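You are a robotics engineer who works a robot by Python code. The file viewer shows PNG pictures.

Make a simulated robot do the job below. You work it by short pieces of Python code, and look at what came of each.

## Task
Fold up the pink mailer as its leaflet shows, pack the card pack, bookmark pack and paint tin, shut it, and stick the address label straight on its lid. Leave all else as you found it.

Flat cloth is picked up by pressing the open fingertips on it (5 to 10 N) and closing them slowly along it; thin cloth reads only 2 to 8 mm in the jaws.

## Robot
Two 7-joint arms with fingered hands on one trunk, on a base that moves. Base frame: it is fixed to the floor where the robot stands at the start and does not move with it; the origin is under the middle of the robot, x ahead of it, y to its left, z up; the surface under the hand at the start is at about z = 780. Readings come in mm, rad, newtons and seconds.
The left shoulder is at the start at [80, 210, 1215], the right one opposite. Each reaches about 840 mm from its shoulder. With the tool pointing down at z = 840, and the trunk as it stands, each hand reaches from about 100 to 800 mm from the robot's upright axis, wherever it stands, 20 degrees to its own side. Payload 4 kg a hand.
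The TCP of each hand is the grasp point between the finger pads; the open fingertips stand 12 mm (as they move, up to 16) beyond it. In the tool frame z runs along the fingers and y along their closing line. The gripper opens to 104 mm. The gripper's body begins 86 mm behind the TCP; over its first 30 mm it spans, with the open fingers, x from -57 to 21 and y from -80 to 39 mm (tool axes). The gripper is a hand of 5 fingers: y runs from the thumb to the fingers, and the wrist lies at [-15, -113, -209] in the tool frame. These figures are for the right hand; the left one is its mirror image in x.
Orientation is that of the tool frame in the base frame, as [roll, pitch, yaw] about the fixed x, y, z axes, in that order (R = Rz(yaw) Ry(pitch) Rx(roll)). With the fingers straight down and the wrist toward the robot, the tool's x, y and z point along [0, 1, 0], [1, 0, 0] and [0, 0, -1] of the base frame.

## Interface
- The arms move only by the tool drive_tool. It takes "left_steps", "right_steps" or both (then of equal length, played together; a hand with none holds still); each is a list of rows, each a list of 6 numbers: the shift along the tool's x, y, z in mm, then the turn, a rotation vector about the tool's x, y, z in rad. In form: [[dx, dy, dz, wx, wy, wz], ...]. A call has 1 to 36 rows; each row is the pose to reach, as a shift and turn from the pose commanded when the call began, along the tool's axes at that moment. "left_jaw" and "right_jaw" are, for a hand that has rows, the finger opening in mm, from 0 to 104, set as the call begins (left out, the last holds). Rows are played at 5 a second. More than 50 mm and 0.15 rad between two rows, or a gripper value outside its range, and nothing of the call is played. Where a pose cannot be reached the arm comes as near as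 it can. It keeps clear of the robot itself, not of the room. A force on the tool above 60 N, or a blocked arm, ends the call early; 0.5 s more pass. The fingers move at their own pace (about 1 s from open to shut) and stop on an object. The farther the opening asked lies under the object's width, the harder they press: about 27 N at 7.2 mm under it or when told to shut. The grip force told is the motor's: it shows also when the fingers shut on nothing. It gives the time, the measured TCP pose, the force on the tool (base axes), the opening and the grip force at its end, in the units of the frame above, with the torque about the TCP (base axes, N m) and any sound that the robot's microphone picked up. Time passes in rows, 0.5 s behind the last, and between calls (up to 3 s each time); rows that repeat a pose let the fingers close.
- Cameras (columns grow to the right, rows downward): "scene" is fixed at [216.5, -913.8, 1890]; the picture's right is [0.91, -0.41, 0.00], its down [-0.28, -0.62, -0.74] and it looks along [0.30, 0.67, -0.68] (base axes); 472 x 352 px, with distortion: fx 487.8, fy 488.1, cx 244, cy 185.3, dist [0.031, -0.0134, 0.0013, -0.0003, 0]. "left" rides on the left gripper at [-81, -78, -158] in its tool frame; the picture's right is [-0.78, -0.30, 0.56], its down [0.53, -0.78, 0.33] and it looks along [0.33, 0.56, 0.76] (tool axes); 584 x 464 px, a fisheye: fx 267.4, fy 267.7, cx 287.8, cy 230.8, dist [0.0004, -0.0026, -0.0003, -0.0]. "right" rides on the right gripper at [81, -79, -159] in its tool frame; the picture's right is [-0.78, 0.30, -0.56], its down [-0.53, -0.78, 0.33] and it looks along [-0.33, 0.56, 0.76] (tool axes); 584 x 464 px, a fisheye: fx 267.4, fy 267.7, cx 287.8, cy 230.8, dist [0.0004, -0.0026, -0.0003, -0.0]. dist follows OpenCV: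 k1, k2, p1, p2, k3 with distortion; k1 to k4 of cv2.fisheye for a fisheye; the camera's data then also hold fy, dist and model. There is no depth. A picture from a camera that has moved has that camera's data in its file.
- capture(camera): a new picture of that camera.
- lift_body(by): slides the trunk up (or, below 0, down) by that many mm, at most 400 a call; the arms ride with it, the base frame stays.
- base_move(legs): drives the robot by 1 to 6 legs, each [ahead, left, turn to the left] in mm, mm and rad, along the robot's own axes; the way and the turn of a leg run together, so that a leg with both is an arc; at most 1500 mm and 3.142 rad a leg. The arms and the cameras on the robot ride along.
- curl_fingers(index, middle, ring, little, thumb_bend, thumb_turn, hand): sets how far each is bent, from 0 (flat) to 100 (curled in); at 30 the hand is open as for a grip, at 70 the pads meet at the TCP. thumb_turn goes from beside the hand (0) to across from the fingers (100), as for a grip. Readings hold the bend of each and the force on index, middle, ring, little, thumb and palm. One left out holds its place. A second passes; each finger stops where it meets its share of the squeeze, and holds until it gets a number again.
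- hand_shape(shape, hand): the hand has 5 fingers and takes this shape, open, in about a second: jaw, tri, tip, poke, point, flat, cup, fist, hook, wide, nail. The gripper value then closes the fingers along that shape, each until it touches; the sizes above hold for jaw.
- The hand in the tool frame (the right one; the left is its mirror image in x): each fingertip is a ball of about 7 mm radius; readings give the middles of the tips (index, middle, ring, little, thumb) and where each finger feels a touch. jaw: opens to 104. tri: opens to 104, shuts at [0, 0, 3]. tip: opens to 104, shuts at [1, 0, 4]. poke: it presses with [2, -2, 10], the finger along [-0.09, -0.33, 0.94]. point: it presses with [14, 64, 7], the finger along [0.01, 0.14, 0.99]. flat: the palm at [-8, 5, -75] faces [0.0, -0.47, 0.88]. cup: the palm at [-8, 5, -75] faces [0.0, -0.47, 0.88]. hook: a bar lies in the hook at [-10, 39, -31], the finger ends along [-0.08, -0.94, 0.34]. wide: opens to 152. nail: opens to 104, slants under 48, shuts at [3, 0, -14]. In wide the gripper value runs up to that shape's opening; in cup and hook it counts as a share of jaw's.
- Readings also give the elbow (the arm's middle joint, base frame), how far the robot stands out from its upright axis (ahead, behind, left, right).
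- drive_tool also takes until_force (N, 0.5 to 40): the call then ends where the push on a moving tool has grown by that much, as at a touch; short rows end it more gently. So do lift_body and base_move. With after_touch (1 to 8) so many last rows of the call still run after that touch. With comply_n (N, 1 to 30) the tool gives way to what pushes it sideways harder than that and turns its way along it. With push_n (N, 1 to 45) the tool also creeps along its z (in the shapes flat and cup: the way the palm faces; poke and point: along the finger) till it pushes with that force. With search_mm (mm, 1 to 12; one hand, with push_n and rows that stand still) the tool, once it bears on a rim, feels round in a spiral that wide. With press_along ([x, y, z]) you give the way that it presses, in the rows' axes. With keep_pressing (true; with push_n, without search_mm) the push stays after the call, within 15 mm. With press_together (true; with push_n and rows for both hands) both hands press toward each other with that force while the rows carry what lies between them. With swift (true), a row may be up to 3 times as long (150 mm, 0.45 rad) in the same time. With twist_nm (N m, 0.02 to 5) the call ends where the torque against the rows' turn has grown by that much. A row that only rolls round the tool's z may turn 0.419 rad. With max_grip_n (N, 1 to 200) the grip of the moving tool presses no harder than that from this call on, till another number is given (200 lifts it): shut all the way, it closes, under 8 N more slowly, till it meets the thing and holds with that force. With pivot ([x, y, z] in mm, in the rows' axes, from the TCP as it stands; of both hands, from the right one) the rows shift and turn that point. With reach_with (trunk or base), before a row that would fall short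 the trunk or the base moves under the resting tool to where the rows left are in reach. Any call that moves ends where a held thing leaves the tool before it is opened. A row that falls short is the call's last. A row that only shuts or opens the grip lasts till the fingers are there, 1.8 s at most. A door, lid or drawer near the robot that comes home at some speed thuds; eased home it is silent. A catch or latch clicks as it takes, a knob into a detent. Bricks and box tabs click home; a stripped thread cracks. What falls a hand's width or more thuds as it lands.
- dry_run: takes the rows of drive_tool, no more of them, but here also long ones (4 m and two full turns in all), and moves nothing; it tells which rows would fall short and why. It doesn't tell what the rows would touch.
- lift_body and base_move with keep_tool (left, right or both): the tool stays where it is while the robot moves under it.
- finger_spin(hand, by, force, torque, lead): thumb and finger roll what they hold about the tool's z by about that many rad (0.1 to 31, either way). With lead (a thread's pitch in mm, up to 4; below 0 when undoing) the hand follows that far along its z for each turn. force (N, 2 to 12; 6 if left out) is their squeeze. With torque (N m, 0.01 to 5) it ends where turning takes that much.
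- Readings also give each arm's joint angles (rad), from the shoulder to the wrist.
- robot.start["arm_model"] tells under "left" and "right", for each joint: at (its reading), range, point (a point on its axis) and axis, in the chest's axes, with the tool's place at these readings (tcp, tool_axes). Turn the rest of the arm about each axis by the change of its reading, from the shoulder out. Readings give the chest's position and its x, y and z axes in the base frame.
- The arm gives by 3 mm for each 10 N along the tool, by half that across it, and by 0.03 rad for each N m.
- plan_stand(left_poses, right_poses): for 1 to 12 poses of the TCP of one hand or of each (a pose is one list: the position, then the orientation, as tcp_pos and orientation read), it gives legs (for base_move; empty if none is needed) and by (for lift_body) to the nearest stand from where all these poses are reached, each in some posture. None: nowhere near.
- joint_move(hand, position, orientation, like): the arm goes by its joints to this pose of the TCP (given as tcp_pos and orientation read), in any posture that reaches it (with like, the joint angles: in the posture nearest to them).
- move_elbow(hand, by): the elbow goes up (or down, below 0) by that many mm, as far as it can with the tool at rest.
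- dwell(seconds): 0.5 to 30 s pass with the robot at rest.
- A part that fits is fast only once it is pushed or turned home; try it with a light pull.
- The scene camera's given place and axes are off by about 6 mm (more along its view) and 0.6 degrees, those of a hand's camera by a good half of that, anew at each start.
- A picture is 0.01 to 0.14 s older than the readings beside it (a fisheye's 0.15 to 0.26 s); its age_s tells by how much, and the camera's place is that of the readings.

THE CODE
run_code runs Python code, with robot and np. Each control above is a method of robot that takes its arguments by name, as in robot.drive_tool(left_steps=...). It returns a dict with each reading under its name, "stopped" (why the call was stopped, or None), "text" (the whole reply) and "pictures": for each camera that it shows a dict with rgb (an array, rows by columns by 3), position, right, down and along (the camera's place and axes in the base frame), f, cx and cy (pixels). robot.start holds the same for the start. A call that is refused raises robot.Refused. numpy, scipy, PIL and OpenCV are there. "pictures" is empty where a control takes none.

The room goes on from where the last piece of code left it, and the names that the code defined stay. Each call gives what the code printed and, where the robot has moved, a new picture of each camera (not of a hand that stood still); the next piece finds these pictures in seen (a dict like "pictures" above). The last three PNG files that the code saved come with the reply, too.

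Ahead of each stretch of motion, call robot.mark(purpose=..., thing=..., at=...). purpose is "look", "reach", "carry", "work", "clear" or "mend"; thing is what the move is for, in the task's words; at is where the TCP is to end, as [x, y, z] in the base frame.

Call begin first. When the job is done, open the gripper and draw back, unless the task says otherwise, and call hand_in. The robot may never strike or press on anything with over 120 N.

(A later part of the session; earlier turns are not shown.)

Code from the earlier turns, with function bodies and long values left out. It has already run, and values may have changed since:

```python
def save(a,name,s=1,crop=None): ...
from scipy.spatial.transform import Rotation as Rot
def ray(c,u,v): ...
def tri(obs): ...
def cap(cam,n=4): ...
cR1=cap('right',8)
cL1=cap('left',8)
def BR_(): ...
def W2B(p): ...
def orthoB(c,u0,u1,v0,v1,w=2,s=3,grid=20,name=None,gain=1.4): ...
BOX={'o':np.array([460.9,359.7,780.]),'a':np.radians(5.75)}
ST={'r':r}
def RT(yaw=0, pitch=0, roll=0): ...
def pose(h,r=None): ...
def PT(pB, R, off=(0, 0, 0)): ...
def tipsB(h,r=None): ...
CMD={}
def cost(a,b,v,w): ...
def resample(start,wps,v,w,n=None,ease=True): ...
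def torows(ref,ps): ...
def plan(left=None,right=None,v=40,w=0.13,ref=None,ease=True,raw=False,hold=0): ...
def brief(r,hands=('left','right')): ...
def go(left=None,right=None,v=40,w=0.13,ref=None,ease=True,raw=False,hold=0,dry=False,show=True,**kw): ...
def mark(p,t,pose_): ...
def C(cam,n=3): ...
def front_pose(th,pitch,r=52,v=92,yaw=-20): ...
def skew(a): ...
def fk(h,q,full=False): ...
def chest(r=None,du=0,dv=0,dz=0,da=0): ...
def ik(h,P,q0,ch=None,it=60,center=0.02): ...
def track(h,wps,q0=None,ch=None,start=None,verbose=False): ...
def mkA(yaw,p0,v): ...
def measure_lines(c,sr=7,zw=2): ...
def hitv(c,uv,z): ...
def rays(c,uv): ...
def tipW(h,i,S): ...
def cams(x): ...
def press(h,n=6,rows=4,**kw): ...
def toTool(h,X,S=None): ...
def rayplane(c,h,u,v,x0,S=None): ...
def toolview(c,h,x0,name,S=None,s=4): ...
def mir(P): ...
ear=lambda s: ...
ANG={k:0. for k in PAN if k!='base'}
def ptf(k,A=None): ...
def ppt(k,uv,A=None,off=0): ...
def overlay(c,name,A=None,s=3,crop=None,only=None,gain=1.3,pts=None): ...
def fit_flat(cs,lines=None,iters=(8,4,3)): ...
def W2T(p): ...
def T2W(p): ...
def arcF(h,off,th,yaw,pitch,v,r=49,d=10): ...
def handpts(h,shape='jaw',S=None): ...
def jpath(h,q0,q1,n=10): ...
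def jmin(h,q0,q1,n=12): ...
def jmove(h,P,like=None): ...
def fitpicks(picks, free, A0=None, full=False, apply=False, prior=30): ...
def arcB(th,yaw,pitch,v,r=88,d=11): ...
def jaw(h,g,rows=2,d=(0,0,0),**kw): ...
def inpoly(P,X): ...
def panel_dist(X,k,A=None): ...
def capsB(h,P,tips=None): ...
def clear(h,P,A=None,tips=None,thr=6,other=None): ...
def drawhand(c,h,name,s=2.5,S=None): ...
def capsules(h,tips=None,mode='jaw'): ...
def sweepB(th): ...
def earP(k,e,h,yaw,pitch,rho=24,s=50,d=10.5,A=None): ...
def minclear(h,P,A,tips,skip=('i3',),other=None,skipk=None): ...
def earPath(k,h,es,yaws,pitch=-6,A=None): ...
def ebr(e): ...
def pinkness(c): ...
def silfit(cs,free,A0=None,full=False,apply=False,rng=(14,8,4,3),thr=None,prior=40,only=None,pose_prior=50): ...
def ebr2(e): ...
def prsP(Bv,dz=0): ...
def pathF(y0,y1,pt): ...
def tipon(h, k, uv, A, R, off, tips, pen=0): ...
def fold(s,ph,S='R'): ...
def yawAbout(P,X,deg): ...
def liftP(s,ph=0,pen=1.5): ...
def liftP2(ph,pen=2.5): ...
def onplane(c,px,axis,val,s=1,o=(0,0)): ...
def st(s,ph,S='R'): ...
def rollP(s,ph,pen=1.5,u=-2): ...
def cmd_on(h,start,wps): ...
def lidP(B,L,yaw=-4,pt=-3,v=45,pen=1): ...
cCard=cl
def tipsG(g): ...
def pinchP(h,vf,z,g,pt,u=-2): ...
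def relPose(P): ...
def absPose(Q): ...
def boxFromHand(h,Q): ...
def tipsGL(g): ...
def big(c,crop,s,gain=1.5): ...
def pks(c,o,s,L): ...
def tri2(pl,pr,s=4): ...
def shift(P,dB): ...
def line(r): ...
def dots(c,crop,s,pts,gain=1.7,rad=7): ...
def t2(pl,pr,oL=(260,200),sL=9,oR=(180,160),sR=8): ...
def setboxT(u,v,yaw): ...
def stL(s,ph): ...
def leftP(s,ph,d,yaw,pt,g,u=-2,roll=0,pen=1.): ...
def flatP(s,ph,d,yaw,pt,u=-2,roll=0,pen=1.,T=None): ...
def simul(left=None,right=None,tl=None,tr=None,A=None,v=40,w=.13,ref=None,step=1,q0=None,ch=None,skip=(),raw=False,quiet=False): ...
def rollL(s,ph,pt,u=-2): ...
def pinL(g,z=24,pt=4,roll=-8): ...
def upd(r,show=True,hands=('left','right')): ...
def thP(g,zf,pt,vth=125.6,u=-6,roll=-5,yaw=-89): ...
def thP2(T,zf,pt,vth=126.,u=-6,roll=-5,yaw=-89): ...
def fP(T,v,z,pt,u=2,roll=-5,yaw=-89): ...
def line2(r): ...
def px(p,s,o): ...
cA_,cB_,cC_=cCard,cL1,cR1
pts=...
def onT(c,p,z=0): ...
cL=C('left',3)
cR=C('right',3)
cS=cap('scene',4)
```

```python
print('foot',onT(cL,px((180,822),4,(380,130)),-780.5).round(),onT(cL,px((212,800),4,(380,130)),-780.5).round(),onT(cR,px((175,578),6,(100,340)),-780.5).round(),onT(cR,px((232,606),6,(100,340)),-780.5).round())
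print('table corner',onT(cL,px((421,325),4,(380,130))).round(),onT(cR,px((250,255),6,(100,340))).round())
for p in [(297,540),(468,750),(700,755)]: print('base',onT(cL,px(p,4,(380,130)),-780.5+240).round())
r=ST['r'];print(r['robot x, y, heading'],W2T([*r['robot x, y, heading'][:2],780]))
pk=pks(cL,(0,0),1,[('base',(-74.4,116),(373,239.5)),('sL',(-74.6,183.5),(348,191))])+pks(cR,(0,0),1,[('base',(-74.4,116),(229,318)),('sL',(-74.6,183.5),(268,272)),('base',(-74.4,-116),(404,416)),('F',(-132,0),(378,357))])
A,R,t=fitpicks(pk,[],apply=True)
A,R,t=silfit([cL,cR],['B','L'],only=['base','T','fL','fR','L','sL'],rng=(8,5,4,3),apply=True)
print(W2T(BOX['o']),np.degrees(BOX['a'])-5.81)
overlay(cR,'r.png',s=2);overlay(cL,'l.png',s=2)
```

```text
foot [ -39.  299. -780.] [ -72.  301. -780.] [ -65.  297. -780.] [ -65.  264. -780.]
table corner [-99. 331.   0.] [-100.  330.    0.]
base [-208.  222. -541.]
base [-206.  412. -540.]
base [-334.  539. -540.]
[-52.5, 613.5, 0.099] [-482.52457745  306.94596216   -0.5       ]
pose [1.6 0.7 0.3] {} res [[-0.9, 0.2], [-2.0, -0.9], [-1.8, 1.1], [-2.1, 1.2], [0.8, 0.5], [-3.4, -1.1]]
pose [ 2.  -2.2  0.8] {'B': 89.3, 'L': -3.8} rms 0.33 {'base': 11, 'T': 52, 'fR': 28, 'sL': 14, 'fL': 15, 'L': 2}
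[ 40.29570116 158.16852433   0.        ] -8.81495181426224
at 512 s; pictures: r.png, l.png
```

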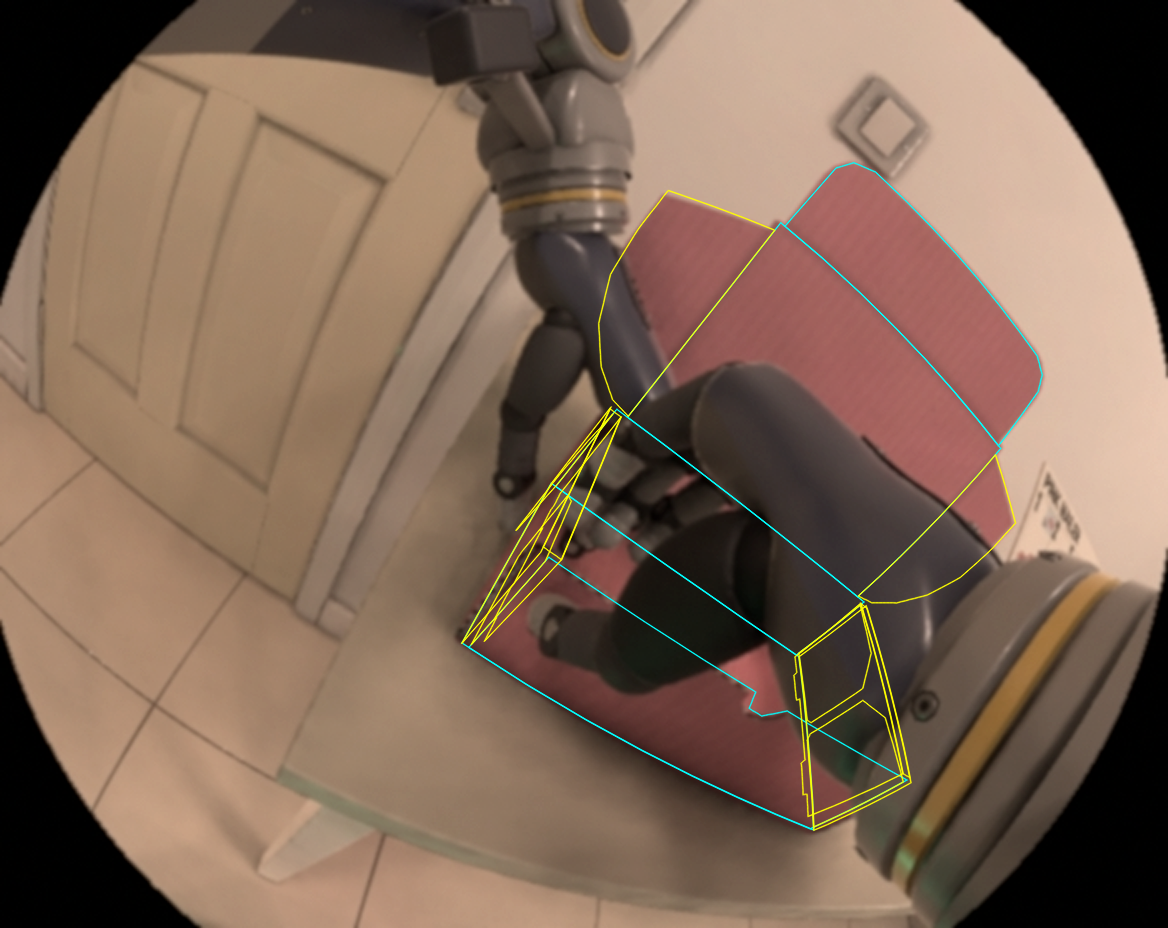

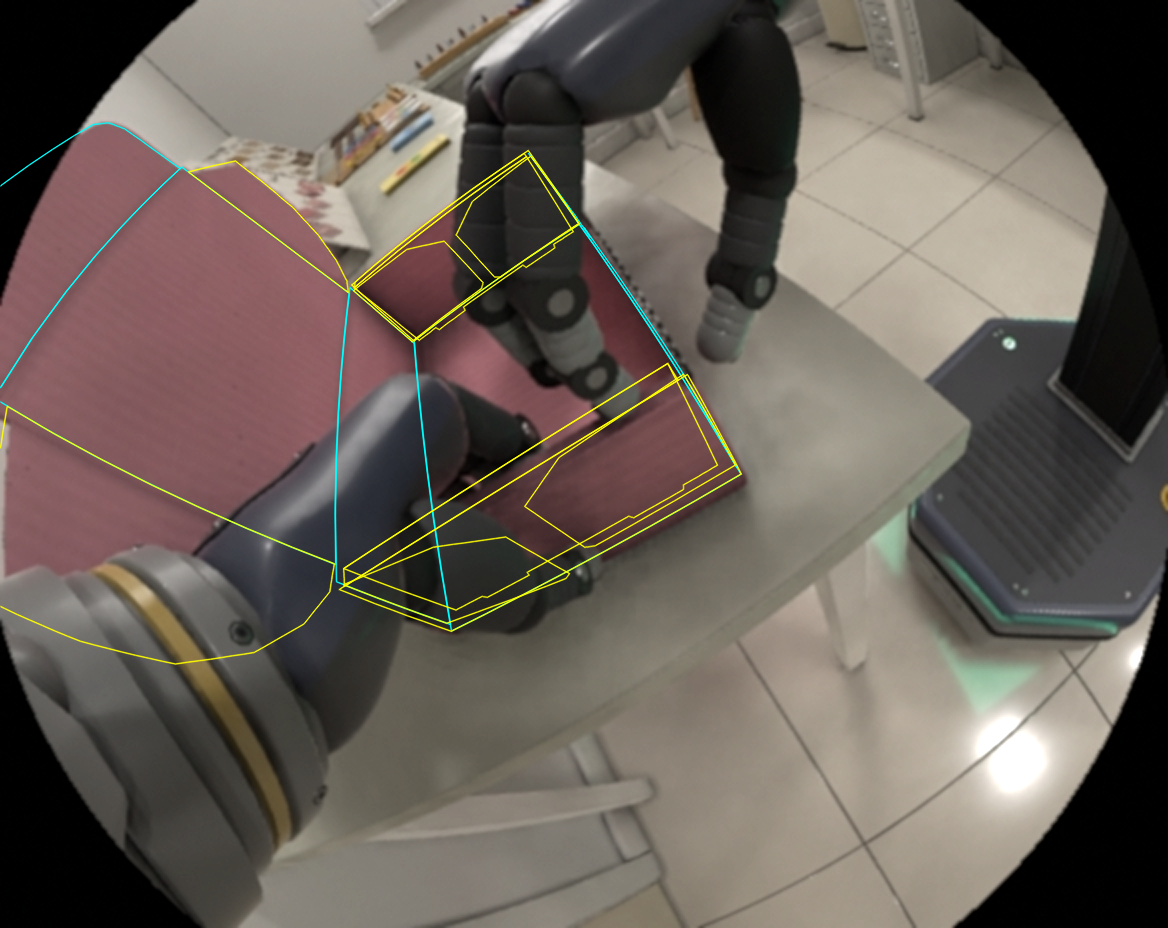

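```python
ANG.update({'B':88.5,'L':-3,'F':90,'sL':90,'rL':90,'iL':90,'eBL':90})
G=58;TG=tipsG(G)
caps=[c for c in capsules('right',TG) if c[3] in('m1','m2','m3','t3')];print([(c[3],c[0].round(),c[1].round()) for c in caps])
m3=[c for c in caps if c[3]=='m3'][0];ax=(m3[0]-m3[1])/np.linalg.norm(m3[0]-m3[1]);nn=np.array([0,-ax[2],ax[1]]);nn*=np.sign(-nn[1])
cT=m3[1]+ax*17+nn*7.5;print(cT)
VT=5;YW=0
def tuckA(T,p,over=2.):
    A={**ANG,'T':T};tip=ppt('T',(350,VT),A)
    return PT(tip-[0,0,over],RT(YW,p),cT),A
def thumbgap(P,A):
    X=W2B(P[0]+P[1]@TG[4]);return min(panel_dist(X[None],'L',A)[0],panel_dist(X[None],'T',A)[0])-7.5,X
from scipy.optimize import brentq
TK=[]
for T in (0,10,20,28):
    ps=np.arange(50,110,.5);g=[thumbgap(*tuckA(T,p))[0] for p in ps];p=ps[np.argmax(np.array(g)<0)]
    P,A=tuckA(T,p,1.5+T/14);TK.append(P);print(T,p,thumbgap(P,A)[1].round(),clear('right',P,A,TG,thr=4,other=capsB('left',pose('left'))))
for T,p,o in ((42,87,5),(58,82,4),(72,78,3)):
    P,A=tuckA(T,p,o);TK.append(P);print(T,p,W2B(P[0]+TG@P[1].T)[[1,4]].round().tolist(),clear('right',P,A,TG,thr=4,other=capsB('left',pose('left'))))
for T,p in ((88,72),(104,66)):
    A={**ANG,'T':T};P,d,n=tipon('right','T',(287.7+45,VT),A,RT(YW,p),TG[1],TG,2);TK.append(P);print(T,p,d,n,W2B(P[0]+TG@P[1].T)[[1,4]].round().tolist(),clear('right',P,A,TG,thr=4,other=capsB('left',pose('left'))))
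pr=pose('right')
P0=TK[0];APP=[shift(CMD['right'],[-2,-1,24]),PT([-45,60,165],RT(8,40,2)),PT(W2B(P0[0])+[-52,5,16],RT(YW,58)),shift(P0,[-6,0,18])]
q,out=simul(None,APP+TK,None,TG,v=36,w=.12,ref={'right':CMD['right']})
d=go(right=APP+TK,v=36,w=.12,ref=dict(CMD),dry=True)
```

```text
[('m1', array([ -9.,  35., -77.]), array([-10.,  58., -36.])), ('m2', array([-10.,  58., -36.]), array([-11.,  51.,  -8.])), ('m3', array([-11.,  51.,  -8.]), array([-11.,  36.,   4.])), ('t3', array([  1., -44., -17.]), array([  0., -36.,   3.]))]
[-10.73863156  44.66276829 -12.59013251]
0 70.0 [ 79.  16. 193.] {'L:t3': -1, 'T:i2': -9, 'T:i3': -7, 'T:l3': -6, 'T:m2': -4, 'T:m3': -2, 'T:r2': -5, 'T:r3': -5}
10 77.5 [ 79.  16. 192.] {'L:t3': -1, 'T:i2': -9, 'T:i3': -7, 'T:l3': -5, 'T:m2': -5, 'T:m3': -3, 'T:r2': -6, 'T:r3': -5}
20 84.5 [ 78.  16. 189.] {'L:t3': 0, 'T:i2': -8, 'T:i3': -6, 'T:l3': -4, 'T:m2': -5, 'T:m3': -4, 'T:r2': -7, 'T:r3': -6}
28 90.5 [ 79.  16. 187.] {'L:t3': -1, 'T:i2': -7, 'T:i3': -7, 'T:l3': -3, 'T:m2': -6, 'T:m3': -5, 'T:r2': -7, 'T:r3': -7}
42 87 [[66.0, 5.0, 249.0], [61.0, 16.0, 177.0]] {'T:i2': -5, 'T:i3': -8, 'T:l3': 0, 'T:m2': -7, 'T:m3': -6, 'T:r2': -9, 'T:r3': -8}
58 82 [[53.0, 5.0, 237.0], [41.0, 16.0, 165.0]] {'T:i2': -4, 'T:i3': -4, 'T:l3': 2, 'T:m2': -7, 'T:m3': -8, 'T:r2': -10, 'T:r3': -8}
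72 78 [[44.0, 5.0, 223.0], [28.0, 16.0, 153.0]] {'T:i2': -4, 'T:i3': -2, 'T:l3': 1, 'T:m2': -7, 'T:m3': -7, 'T:r2': -9, 'T:r3': -8}
88 72 8.0 i3 [[44.0, 5.0, 227.0], [20.0, 16.0, 159.0]] {'T:i3': -2, 'T:l3': 3, 'T:m3': -2, 'T:r3': -1}
104 66 8.1 i3 [[42.0, 5.0, 215.0], [11.0, 16.0, 149.0]] {'T:i3': -2, 'T:m3': -2, 'T:r3': 0}
 0 | r [-73, 100, 81] (-12, 'hand') ik 0 mg 0.41 elb [-152, -249, 266]
 1 | r [-65, 88, 112] (2, 'hand') ik 0 mg 0.36 elb [-159, -259, 255]
 2 | r [-54, 73, 141] (29, 'hand') ik 0 mg 0.33 elb [-166, -268, 245]
 3 | r [-41, 58, 169] (52, 'hand') ik 0 mg 0.31 elb [-174, -276, 233]
 4 | r [-18, 47, 192] (57, 'hand') ik 0 mg 0.34 elb [-182, -282, 218]
 5 | r [6, 36, 214] (50, 'T:m3') ik 0 mg 0.39 elb [-191, -286, 201]
 6 | r [29, 24, 237] (31, 'T:m3') ik 0 mg 0.44 elb [-198, -285, 185]
 7 | r [54, 19, 245] (11, 'T:i3') ik 0 mg 0.53 elb [-211, -285, 164]
 8 | r [80, 16, 246] (-4, 'T:i3') ik 0 mg 0.64 elb [-225, -283, 143]
 9 | r [88, 16, 228] (-8, 'T:r3') ik 0 mg 0.71 elb [-243, -276, 118]
10 | r [83, 16, 227] (-7, 'T:m3') ik 0 mg 0.76 elb [-261, -269, 97]
11 | r [79, 16, 225] (-2, 'T:i3') ik 0 mg 0.83 elb [-275, -263, 83]
12 | r [69, 16, 219] (6, 'L:t3') ik 0 mg 0.87 elb [-288, -259, 73]
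13 | r [45, 16, 202] (28, 'T:i3') ik 0 mg 0.74 elb [-323, -254, 53]
14 | r [32, 16, 190] (37, 'T:i3') ik 0 mg 0.65 elb [-348, -243, 39]
15 | r [26, 16, 189] (38, 'T:i3') ik 0 mg 0.56 elb [-359, -226, 29]
16 | r [23, 16, 183] (38, 'L:i3') ik 0 mg 0.54 elb [-367, -216, 24]
17 rows: every row is in reach
right fingertips at the last pose, as now bent (base frame): [[520.0, 542.0, 980.0], [518.0, 525.0, 980.0], [514.0, 509.0, 981.0], [502.0, 494.0, 989.0], [501.0, 537.0, 943.0]]
at 512 s; pictures: scene
```

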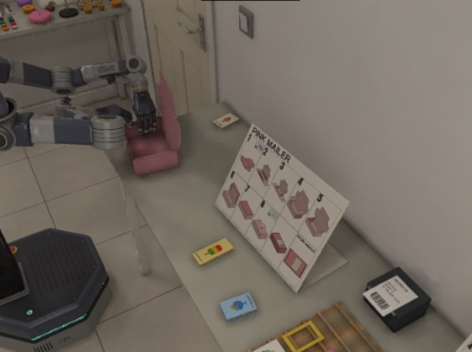

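```python
cT=np.array([-11,43.5,-12.5])
def tuckA(T,p,over=0.):
    A={**ANG,'T':T};tip=ppt('T',(350,VT),A)
    return PT(tip-[0,0,over],RT(YW,p),cT),A
Pin=shift(tuckA(0,62)[0],[4,0,27]);Ppre=shift((Pin[0],RT(YW,56)),[-48,6,-4])
W1=[shift(CMD['right'],[-2,-1,24]),shift(CMD['right'],[-12,-14,52])]
mark('clear','left side wall, locked',W1[-1])
r=go(left=[CMD['left']],right=W1,v=14,ref=dict(CMD),left_jaw=0,max_grip_n=22,ease=False,show=False)
mark('reach','tuck flap of the lid',Ppre)
if not r['stopped']: r=go(right=[PT([-45,55,180],RT(7,40,2)),Ppre],v=32,w=.11,ref=dict(CMD),right_jaw=58)
brief(r,('left',))
cL=C('left',3);cR=C('right',3)
A,R,t=silfit([cL,cR],['B','L'],only=['base','T','fL','fR','L','sL'],rng=(12,8,5,3),apply=False)
overlay(cR,'r.png',s=2);overlay(cL,'l.png',s=2)
```

```text
t 515.7 stopped: None {}
  right tcpB [39.3, 25.2, 255.6] F(B) [0.3, -0.8, -0.6] ff [0.1, 0.1, 0.0, 0.1, 0.0, 0.1] gap 56.2 grip 0.0
     tips [[62.8, 31.4, 283.2], [62.6, 14.3, 284.1], [61.0, -2.7, 286.3], [51.2, -17.7, 293.9], [20.3, 25.6, 223.1]] elbowB [-171.0, -272.0, 382.0] q [0.62, 1.8, -1.84, 2.11, 0.02, -1.61, 1.92]
   ['left_touch: [[-6.3, 14.3, 3.7], [9.8, 13.3, 2.1], [26.4, 13.8, -0.2], -, [-0.9, 5.0, 1.8]]', "right joints allow a turn about the tool's z of: [0.524, 0.0]"]
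t 515.7 stopped: None {}
  left tcpB [-5.6, 124.2, 22.8] F(B) [-0.0, 0.5, -0.5] ff [9.4, 5.9, 1.7, 0.1, 17.0, 0.0] gap 11.8 grip 22.1
     tips [[-12.7, 105.2, 21.8], [3.5, 105.4, 21.2], [20.8, 103.6, 21.3], [37.2, 82.2, 33.3], [-5.6, 124.7, 21.7]] elbowB [-238.0, 362.0, 158.0] q [0.08, 1.09, -0.79, 0.85, 1.4, -1.57, -1.15]
   ['left_touch: [[-6.3, 14.3, 3.7], [9.8, 13.3, 2.1], [26.4, 13.8, -0.2], -, [-0.9, 5.0, 1.8]]', "right joints allow a turn about the tool's z of: [0.524, 0.0]"]
pose [ 6.9 -3.3  3.4] {'B': 93.5, 'L': -8.9} rms 0.49 {'T': 36, 'fR': 32, 'L': 1, 'sL': 3, 'fL': 19}
at 516 s; pictures: scene, right, r.png, l.png
```

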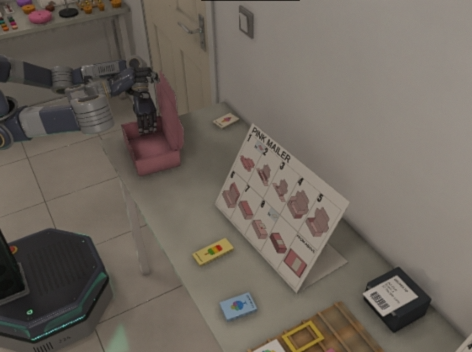

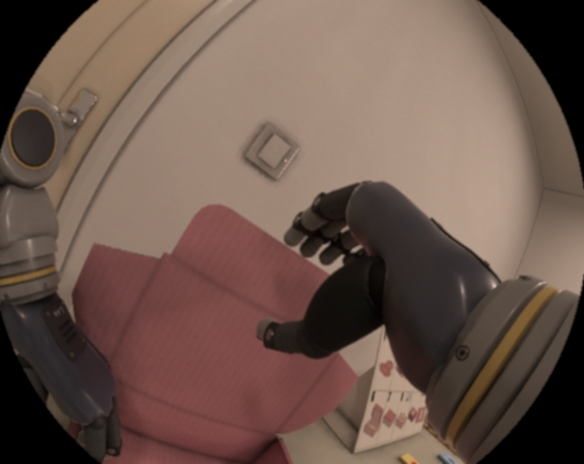

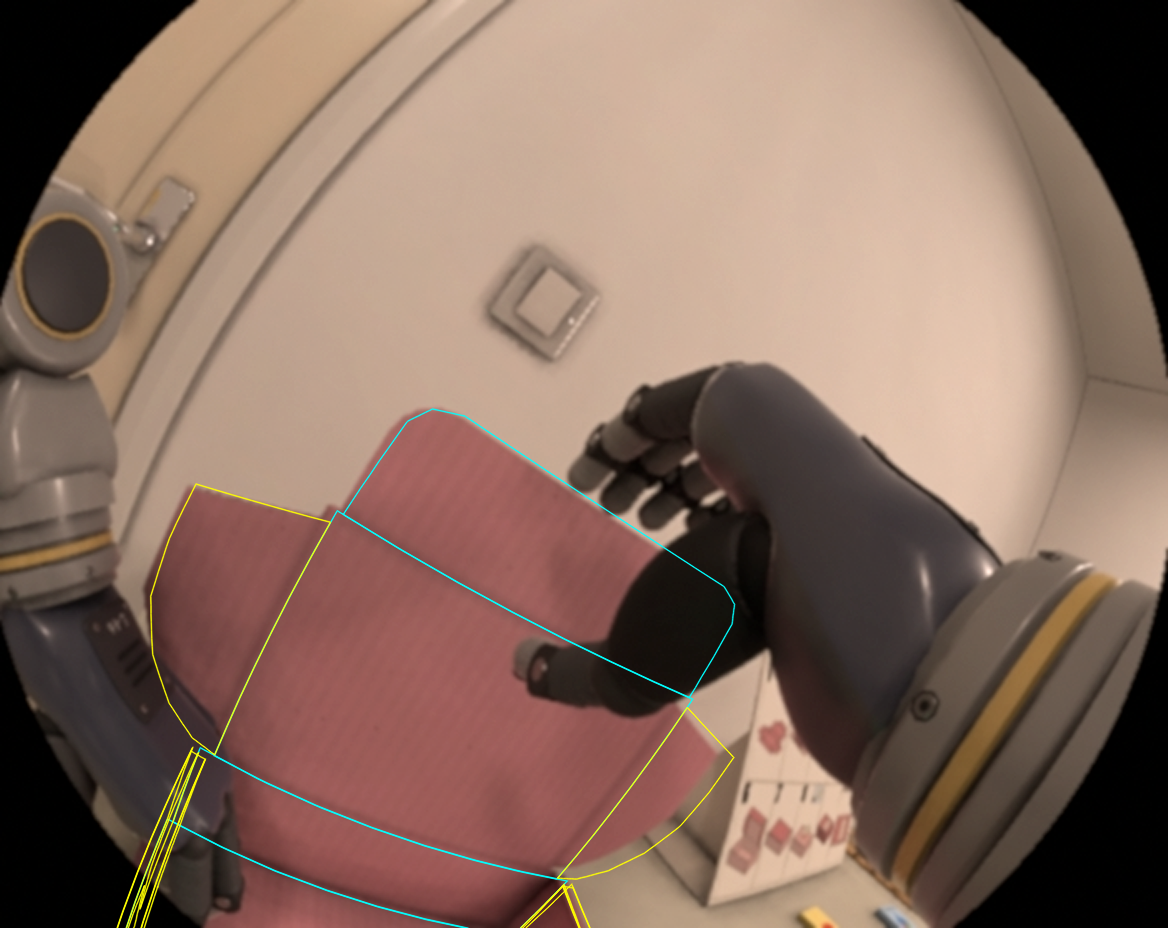

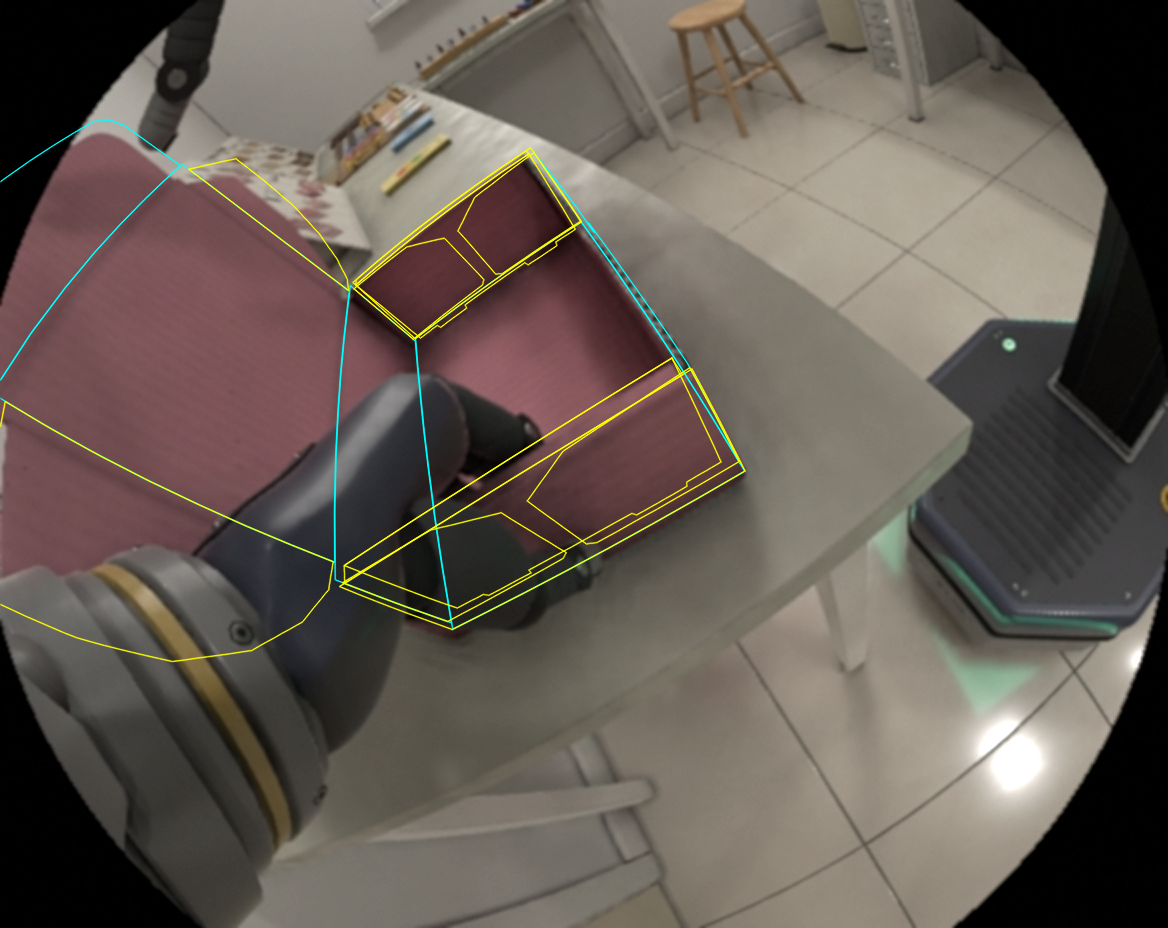

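```python
pk=pks(cL,(0,0),2,[('base',(-74.4,116),(742,480)),('sL',(-74.6,183.5),(690,380)),('F',(-141.4,-112.5),(527,153)),('base',(74.4,-108),(415,348)),('B',(142.7,-104.5),(347,297)),('L',(287.7,-104.5),(175,178)),('fR',(263,-164),(232,176))])+\
   pks(cR,(0,0),2,[('L',(287.7,104.5),(330,506)),('fL',(263,164),(193,484)),('B',(142.7,-104.5),(557,870)),('fR',(263,-164),(715,752))])
A,R,t=fitpicks(pk,['B','L'],apply=True)
A,R,t=silfit([cL,cR],['B','L','T'],only=['base','T','fL','fR','L','sL'],rng=(4,3),apply=False,prior=3)
overlay(cR,'r.png',s=3,crop=(50,170,420,464))
TK=[]
for T in (0,10,20,30):
    ps=np.arange(50,110,.5);g=[thumbgap(*tuckA(T,p))[0] for p in ps];p=ps[np.argmax(np.array(g)<0)]
    P,A=tuckA(T,p,T/15);TK.append(P);print(T,p,thumbgap(P,A)[1].round(),W2B(P[0]+TG@P[1].T)[1].round())
for T,p,pen in ((50,88,4),(70,81,3),(88,74,2),(104,68,2)):
    A={**ANG,'T':T};P,d,n=tipon('right','T',(287.7+46,VT),A,RT(YW,p),TG[1],TG,pen);TK.append(P);print(T,p,d,n,W2B(P[0]+TG@P[1].T)[[1,4]].round().tolist(),clear('right',P,A,TG,thr=4,other=capsB('left',pose('left'))))
Pin=shift(tuckA(0,61)[0],[4,0,26]);Pdn=shift(tuckA(0,63)[0],[2,0,3])
print(clear('right',Pin,ANG,TG,thr=8),clear('right',Pdn,ANG,TG,thr=8))
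d=go(right=[Pin,Pdn]+TK,v=20,w=.08,ref=dict(CMD),dry=True)
print(track('right',[Pin,Pdn]+TK,verbose=True)[:2])
```

```text
pose [2.7 3.4 0.2] {'B': np.float64(89.5), 'L': np.float64(-6.5)} res [[0.4, -0.2], [-0.3, -0.4], [0.6, 0.2], [-1.3, 0.7], [-0.2, -0.9], [-1.4, -0.8], [-2.2, -4.1], [0.6, -1.7], [0.4, -3.4], [-3.2, 2.6], [4.1, -1.1]]
pose [16.2 -3.1  1.6] {'B': 102.2, 'L': -17.9, 'T': 2.8} rms 0.28 {'T': 36, 'fR': 15, 'L': 2, 'fL': 18}
0 67.0 [ 83.  16. 196.] [113.   5. 262.]
10 75.0 [ 84.  16. 194.] [104.   5. 264.]
20 82.5 [ 84.  16. 192.] [ 94.   5. 264.]
30 89.5 [ 83.  16. 189.] [ 85.   5. 262.]
50 88 18.0 l3 [[75.0, 5.0, 259.0], [71.0, 16.0, 187.0]] {'T:i2': -3, 'T:i3': 1, 'T:l2': 2, 'T:l3': -4}
70 81 10.5 l3 [[57.0, 5.0, 244.0], [44.0, 16.0, 172.0]] {'T:i2': 0, 'T:i3': 1, 'T:l3': -3, 'T:m3': 1, 'T:r3': -1}
88 74 8.0 i3 [[49.0, 5.0, 229.0], [27.0, 16.0, 159.0]] {'T:i3': -2, 'T:l3': 1, 'T:m3': -2, 'T:r3': -2}
104 68 8.1 i3 [[46.0, 5.0, 216.0], [18.0, 16.0, 149.0]] {'T:i3': -2, 'T:m3': -2, 'T:r3': 0}
{'T:t3': 8} {'L:t3': 4, 'T:i2': -7, 'T:i3': -5, 'T:l2': 6, 'T:l3': -7, 'T:m2': 2, 'T:m3': 1, 'T:r2': 0, 'T:r3': -2}
16 rows: every row is in reach
right fingertips at the last pose, as now bent (base frame): [[533.0, 545.0, 996.0], [532.0, 528.0, 996.0], [528.0, 512.0, 998.0], [516.0, 498.0, 1003.0], [504.0, 541.0, 928.0]]
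[ 74.  17. 257.] [ 0.67  1.59 -1.76  1.98 -0.18 -1.49  1.76] 0.0 0.52 elb [-174. -294.  318.] wr [-164.    2.  266.]
[ 94.  16. 239.] [ 0.68  1.41 -1.74  1.89 -0.4  -1.41  1.7 ] 0.0 0.6 elb [-180. -296.  261.] wr [-144.    1.  235.]
[ 93.  16. 230.] [ 0.7   1.22 -1.75  1.84 -0.71 -1.36  1.71] 0.0 0.65 elb [-196. -294.  207.] wr [-142.    1.  194.]
[ 88.  16. 229.] [ 0.73  1.06 -1.74  1.77 -1.02 -1.31  1.75] 0.0 0.7 elb [-217. -289.  163.] wr [-139.    1.  159.]
[ 83.  16. 226.] [ 0.75  0.93 -1.73  1.68 -1.31 -1.27  1.86] 0.0 0.74 elb [-237. -281.  130.] wr [-132.    1.  124.]
[ 59.  16. 216.] [ 0.82  0.8  -1.73  1.77 -1.37 -1.21  1.78] 0.0 0.79 elb [-266. -279.  102.] wr [-160.    1.  123.]
[ 39.  16. 199.] [ 0.89  0.68 -1.73  1.9  -1.27 -1.13  1.59] 0.0 0.67 elb [-298. -273.   77.] wr [-191.    1.  139.]
[ 29.  16. 184.] [ 0.92  0.59 -1.69  1.98 -1.12 -1.08  1.39] 0.0 0.58 elb [-319. -261.   60.] wr [-208.    1.  157.]
(np.float64(0.0), np.float64(0.52))
at 516 s; pictures: scene, r.png
```

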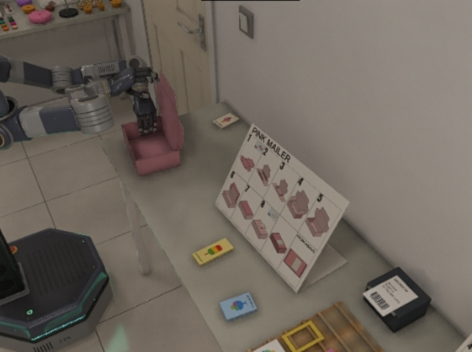

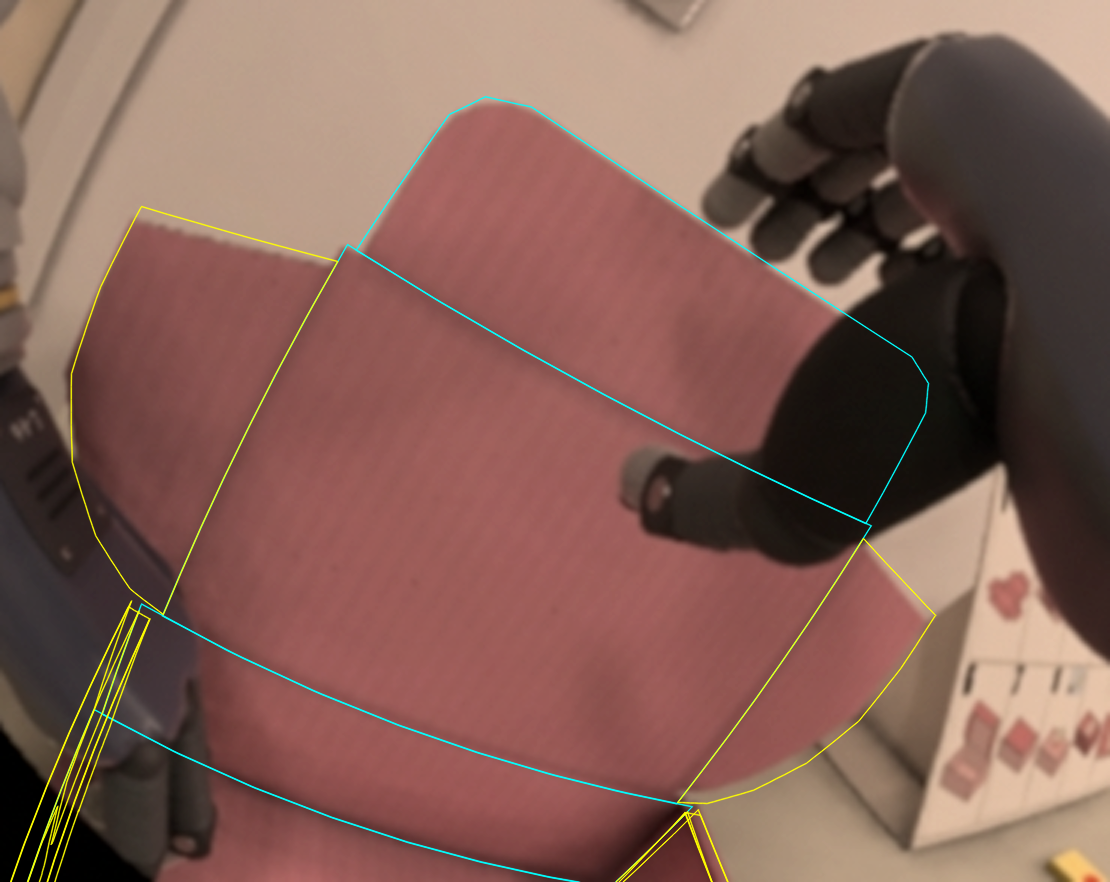

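```python
def RV(p,yw=22,p0=70): return BR_()@Rot.from_euler('y',-(p-p0),degrees=True).as_matrix()@BR_().T@RT(yw,p0)
cT=np.array([6,38.5,-12.])
def tuckA(T,p,over=0.):
    A={**ANG,'T':T};tip=ppt('T',(349,VT),A)
    return PT(tip-[0,0,over],RV(p),cT),A
VT=10;TK=[]
for T in (0,10,20,30):
    ps=np.arange(50,110,.5);g=[thumbgap(*tuckA(T,p))[0] for p in ps];p=ps[np.argmax(np.array(g)<0)]
    P,A=tuckA(T,p,T/15);TK.append(P);print(T,p,(W2B(P[0]+TG@P[1].T)-ppt('T',(349,0),A)).round()[:,[0,2]].tolist(),clear('right',P,A,TG,thr=2))
for T,p,pen in ((50,88,5),(70,81,3.5),(88,74,2),(104,68,2)):
    A={**ANG,'T':T};P,d,n=tipon('right','T',(287.7+47,VT),A,RV(p),TG[0],TG,pen);TK.append(P);print(T,p,d,n,W2B(P[0]+TG@P[1].T)[[0,1,4]].round().tolist(),clear('right',P,A,TG,thr=2,other=capsB('left',pose('left'))))
Pin=shift(tuckA(0,64)[0],[4,0,27]);Pdn=shift(tuckA(0,66)[0],[2.5,0,4])
print(clear('right',Pin,ANG,TG,thr=8),clear('right',Pdn,ANG,TG,thr=6),W2B(TK[3][0]+TG@TK[3][1].T)[[0,1,4]].round().tolist())
d=go(right=[Pin,Pdn]+TK,v=20,w=.08,ref=dict(CMD),dry=True)
```

```text
0 64.0 [[13.0, -9.0], [19.0, -10.0], [22.0, -9.0], [18.0, -3.0], [-17.0, -74.0]] {'L:t3': 0, 'T:i2': -6, 'T:i3': -5}
10 72.5 [[14.0, -8.0], [20.0, -7.0], [23.0, -6.0], [18.0, -1.0], [-6.0, -76.0]] {'L:t3': -1, 'T:i2': -7, 'T:i3': -5, 'T:l2': 2}
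20 80.0 [[15.0, -6.0], [21.0, -5.0], [23.0, -4.0], [18.0, 1.0], [4.0, -77.0]] {'L:t3': 0, 'T:i2': -7, 'T:i3': -6, 'T:l2': 1}
30 87.5 [[15.0, -5.0], [21.0, -3.0], [23.0, -1.0], [17.0, 3.0], [14.0, -76.0]] {'L:t3': 0, 'T:i2': -8, 'T:i3': -6, 'T:l2': 0, 'T:l3': 1}
50 88 12.9 i2 [[70.0, 10.0, 257.0], [76.0, -6.0, 259.0], [70.0, -5.0, 185.0]] {'T:i2': -5, 'T:i3': -3}
70 81 6.6 i2 [[54.0, 10.0, 241.0], [60.0, -6.0, 242.0], [45.0, -5.0, 170.0]] {'T:i2': -3, 'T:i3': -3, 'T:m3': 0}
88 74 8.0 i3 [[48.0, 10.0, 229.0], [54.0, -6.0, 229.0], [30.0, -5.0, 160.0]] {'T:i3': -2, 'T:m3': -1, 'T:r3': 1}
104 68 8.9 m3 [[45.0, 10.0, 217.0], [51.0, -6.0, 217.0], [21.0, -5.0, 150.0]] {'T:i3': -1, 'T:m3': -2, 'T:r3': -1}
{'L:t3': 7, 'T:t3': -1} {'L:t3': -5, 'T:i2': -2, 'T:i3': -2, 'T:t3': 3} [[84.0, 15.0, 265.0], [90.0, -0.0, 267.0], [83.0, 0.0, 193.0]]
19 rows: every row is in reach
right fingertips at the last pose, as now bent (base frame): [[531.0, 533.0, 997.0], [536.0, 517.0, 996.0], [539.0, 500.0, 998.0], [534.0, 483.0, 1003.0], [506.0, 519.0, 929.0]]
at 516 s; pictures: scene
```

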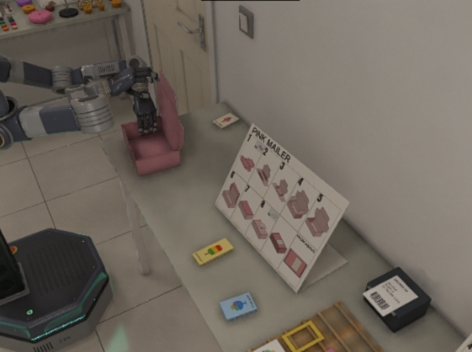

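```python
TK[0]=shift(TK[0],[0,0,2.5]);TK[1]=shift(TK[1],[0,0,2]);TK[2]=shift(TK[2],[0,0,1.5]);TK[3]=shift(TK[3],[0,0,1])
Pin=shift(tuckA(0,56)[0],[2,0,26]);Pdn=shift(tuckA(0,59)[0],[1.5,0,7])
print(clear('right',Pin,ANG,TG,thr=8),clear('right',Pdn,ANG,TG,thr=6))
mark('reach','tuck flap of the lid',Pdn)
r=go(right=[Pin,Pdn],v=16,w=.08,ref=dict(CMD),show=False)
mark('work','tuck flap: fold it inward',TK[-1])
if not r['stopped']: r=go(right=TK[:4],v=7,w=.06,ref=dict(CMD),ease=False)
brief(r,('left',))
cL=C('left',2);cR=C('right',2)
overlay(cR,'r.png',{**ANG,'T':30},s=3,crop=(50,130,420,464));overlay(cL,'l.png',{**ANG,'T':30},s=3,crop=(0,0,400,300))
```

```text
{} {'L:t3': 6, 'T:i2': 1, 'T:i3': -1}
t 519.9 stopped: None {}
  right tcpB [80.3, 7.2, 232.3] F(B) [-1.6, 0.2, 7.0] ff [5.2, 0.1, 0.1, 0.8, 4.9, 0.0] gap 50.5 grip 1.2
     tips [[83.0, 19.3, 269.7], [88.5, 2.5, 266.2], [90.3, -14.8, 266.0], [85.5, -31.1, 274.3], [81.0, 5.9, 205.9]] elbowB [-241.0, -346.0, 230.0] q [0.96, 1.28, -1.98, 1.73, -1.38, -1.09, 2.37]
   ['left_touch: [[-6.1, 15.3, 4.6], [10.4, 14.0, 1.8], [26.0, 12.9, -0.3], -, [0.1, 5.0, 1.5]]', 'right_touch: [[7.5, 37.9, -8.2], -, -, [-43.4, 31.6, -25.1], [-4.5, -27.4, 11.2]]', "right joints allow a turn about the tool's z of: [5.585, -0.873]"]
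t 519.9 stopped: None {}
  left tcpB [-8.5, 120.5, 23.5] F(B) [1.4, -2.5, 0.5] ff [9.7, 6.5, 1.3, 0.1, 15.9, 0.1] gap 11.7 grip 21.8
     tips [[-13.9, 100.5, 21.8], [2.0, 101.2, 21.7], [17.4, 101.8, 22.1], [34.1, 78.4, 34.1], [-9.6, 119.8, 22.6]] elbowB [-240.0, 362.0, 157.0] q [0.08, 1.1, -0.8, 0.85, 1.42, -1.57, -1.14]
   ['left_touch: [[-6.1, 15.3, 4.6], [10.4, 14.0, 1.8], [26.0, 12.9, -0.3], -, [0.1, 5.0, 1.5]]', 'right_touch: [[7.5, 37.9, -8.2], -, -, [-43.4, 31.6, -25.1], [-4.5, -27.4, 11.2]]', "right joints allow a turn about the tool's z of: [5.585, -0.873]"]
at 520 s; pictures: scene, right, r.png, l.png
```

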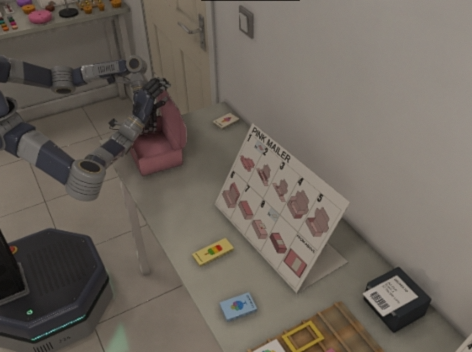

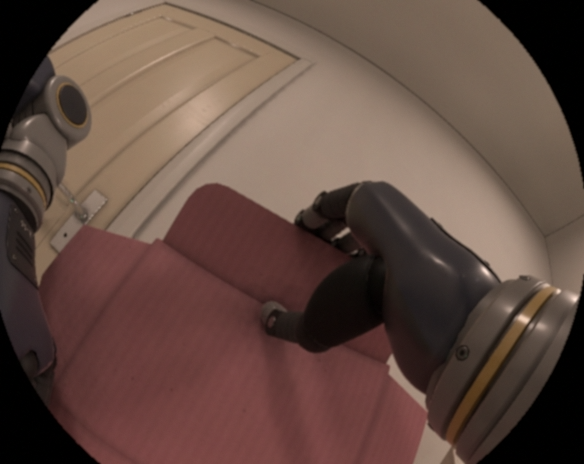

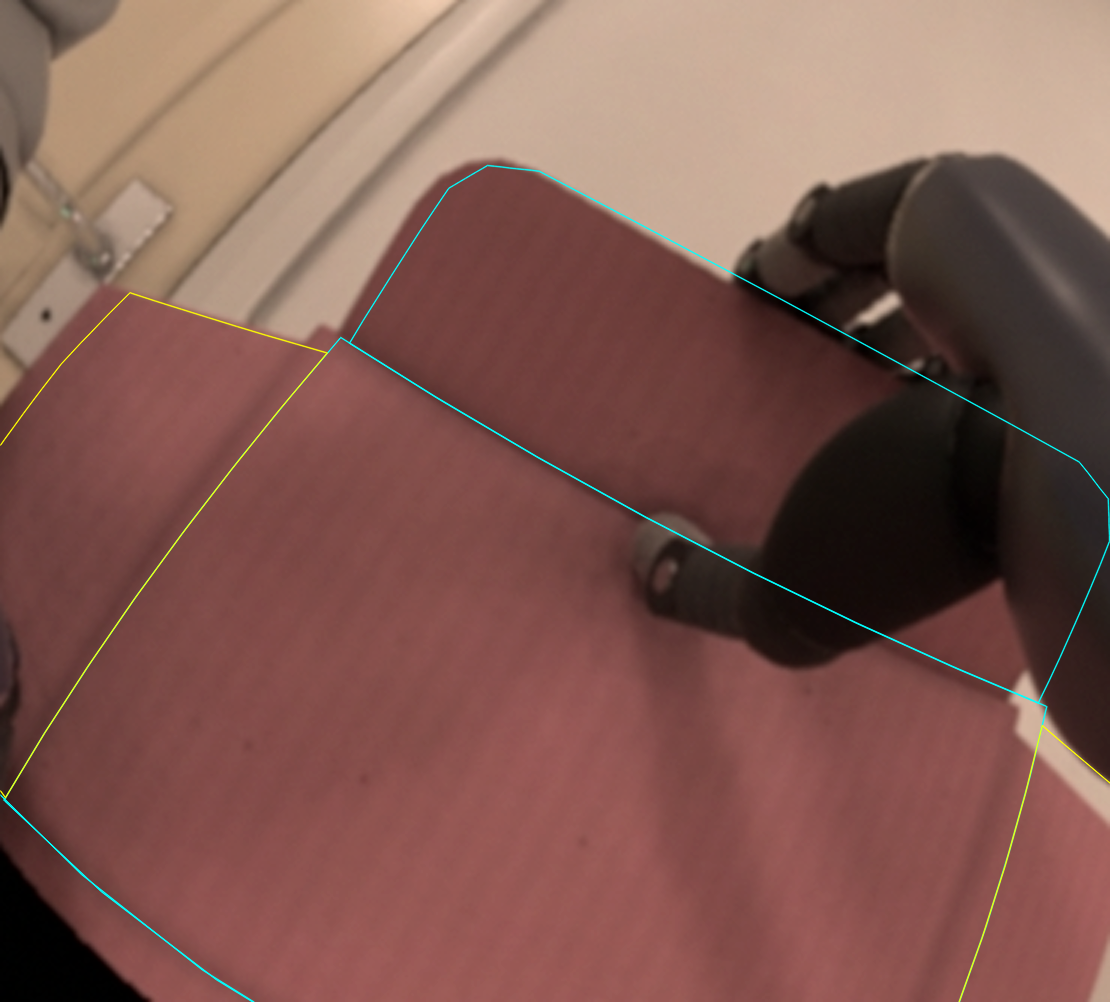

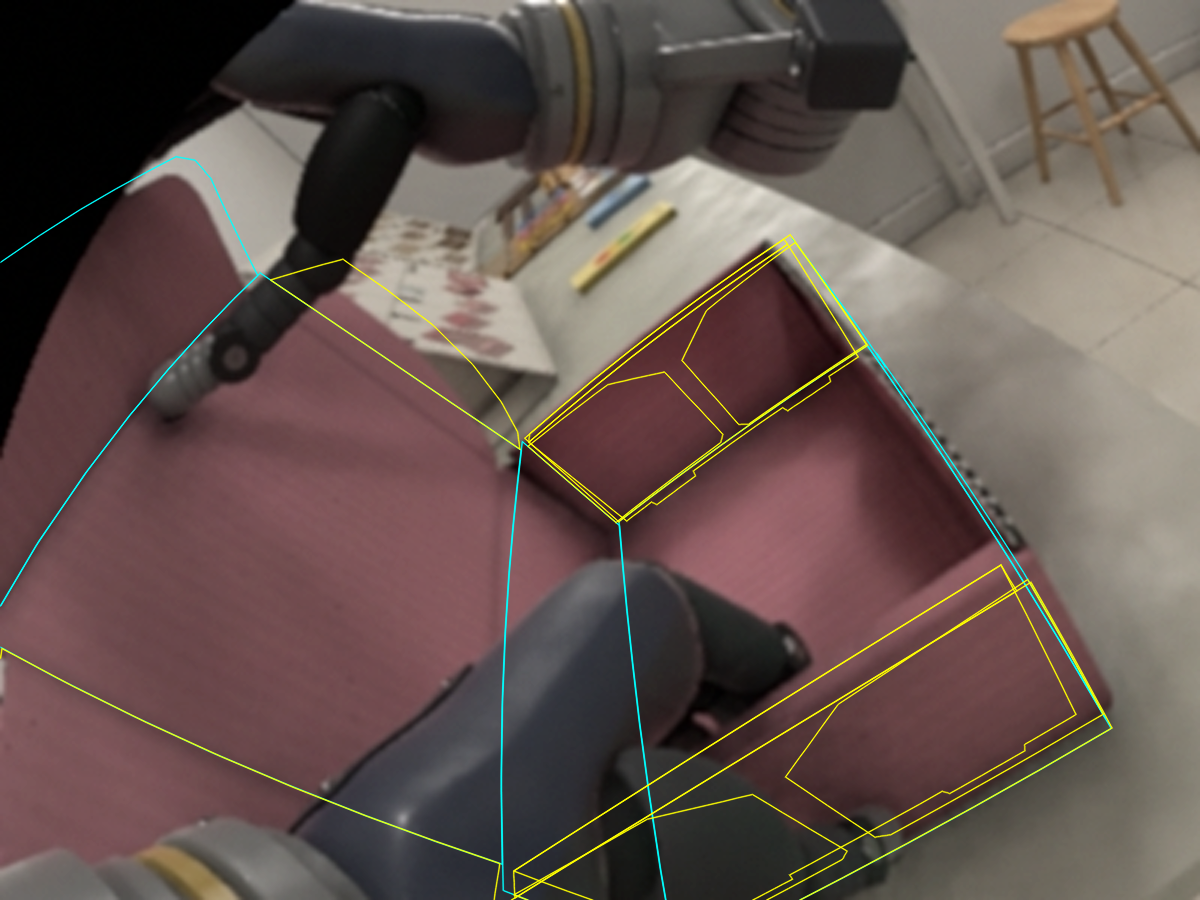

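```python
def go_on(h,wps,**kw):
    # play wps; if the call ends because contact was lost, go on from where it stopped
    S=resample(CMD[h],wps,kw.pop('v',10),kw.pop('w',.06),ease=False)
    for k in range(4):
        r=go(**{h:S},raw=True,ref=dict(CMD),show=False,**kw)
        if r['stopped'] and 'held thing' in r['stopped']:
            p=pose(h);CMD[h]=p;i=int(np.argmin([np.linalg.norm(P[0]-p[0]) for P in S]));S=S[i+1:]
            for key in (h+'_jaw',): kw.pop(key,None)
            print('resume at',i)
            if not S: break
        else: break
    brief(r,(h,));return r
r=go_on('right',TK[4:],v=8,w=.05)
cL=C('left',2);cR=C('right',2)
overlay(cR,'r.png',{**ANG,'T':104},s=3,crop=(50,100,420,464));overlay(cL,'l.png',{**ANG,'T':104},s=3,crop=(0,0,400,300))
```

```text
t 522.5 stopped: None {}
  right tcpB [30.3, 1.7, 186.2] F(B) [-1.1, -0.9, 4.5] ff [4.6, 0.4, 0.0, 0.0, 0.1, 0.0] gap 57.9 grip 0.0
     tips [[43.4, 12.5, 216.2], [50.1, -2.7, 219.4], [52.5, -20.6, 220.0], [49.2, -37.9, 225.3], [21.1, -1.5, 150.8]] elbowB [-274.0, -375.0, 233.0] q [1.11, 1.29, -2.06, 2.01, -1.06, -0.99, 2.18]
   ['left_touch: [[-6.0, 14.9, 3.6], [9.2, 13.5, 1.6], [25.9, 12.8, 0.4], -, [0.3, 5.0, 1.8]]', 'right_touch: [[5.6, 29.5, 5.7], [-10.4, 31.2, 7.4], -, -, -]', "right joints allow a turn about the tool's z of: [2.269, -0.873]"]
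at 523 s; pictures: scene, right, r.png, l.png
```

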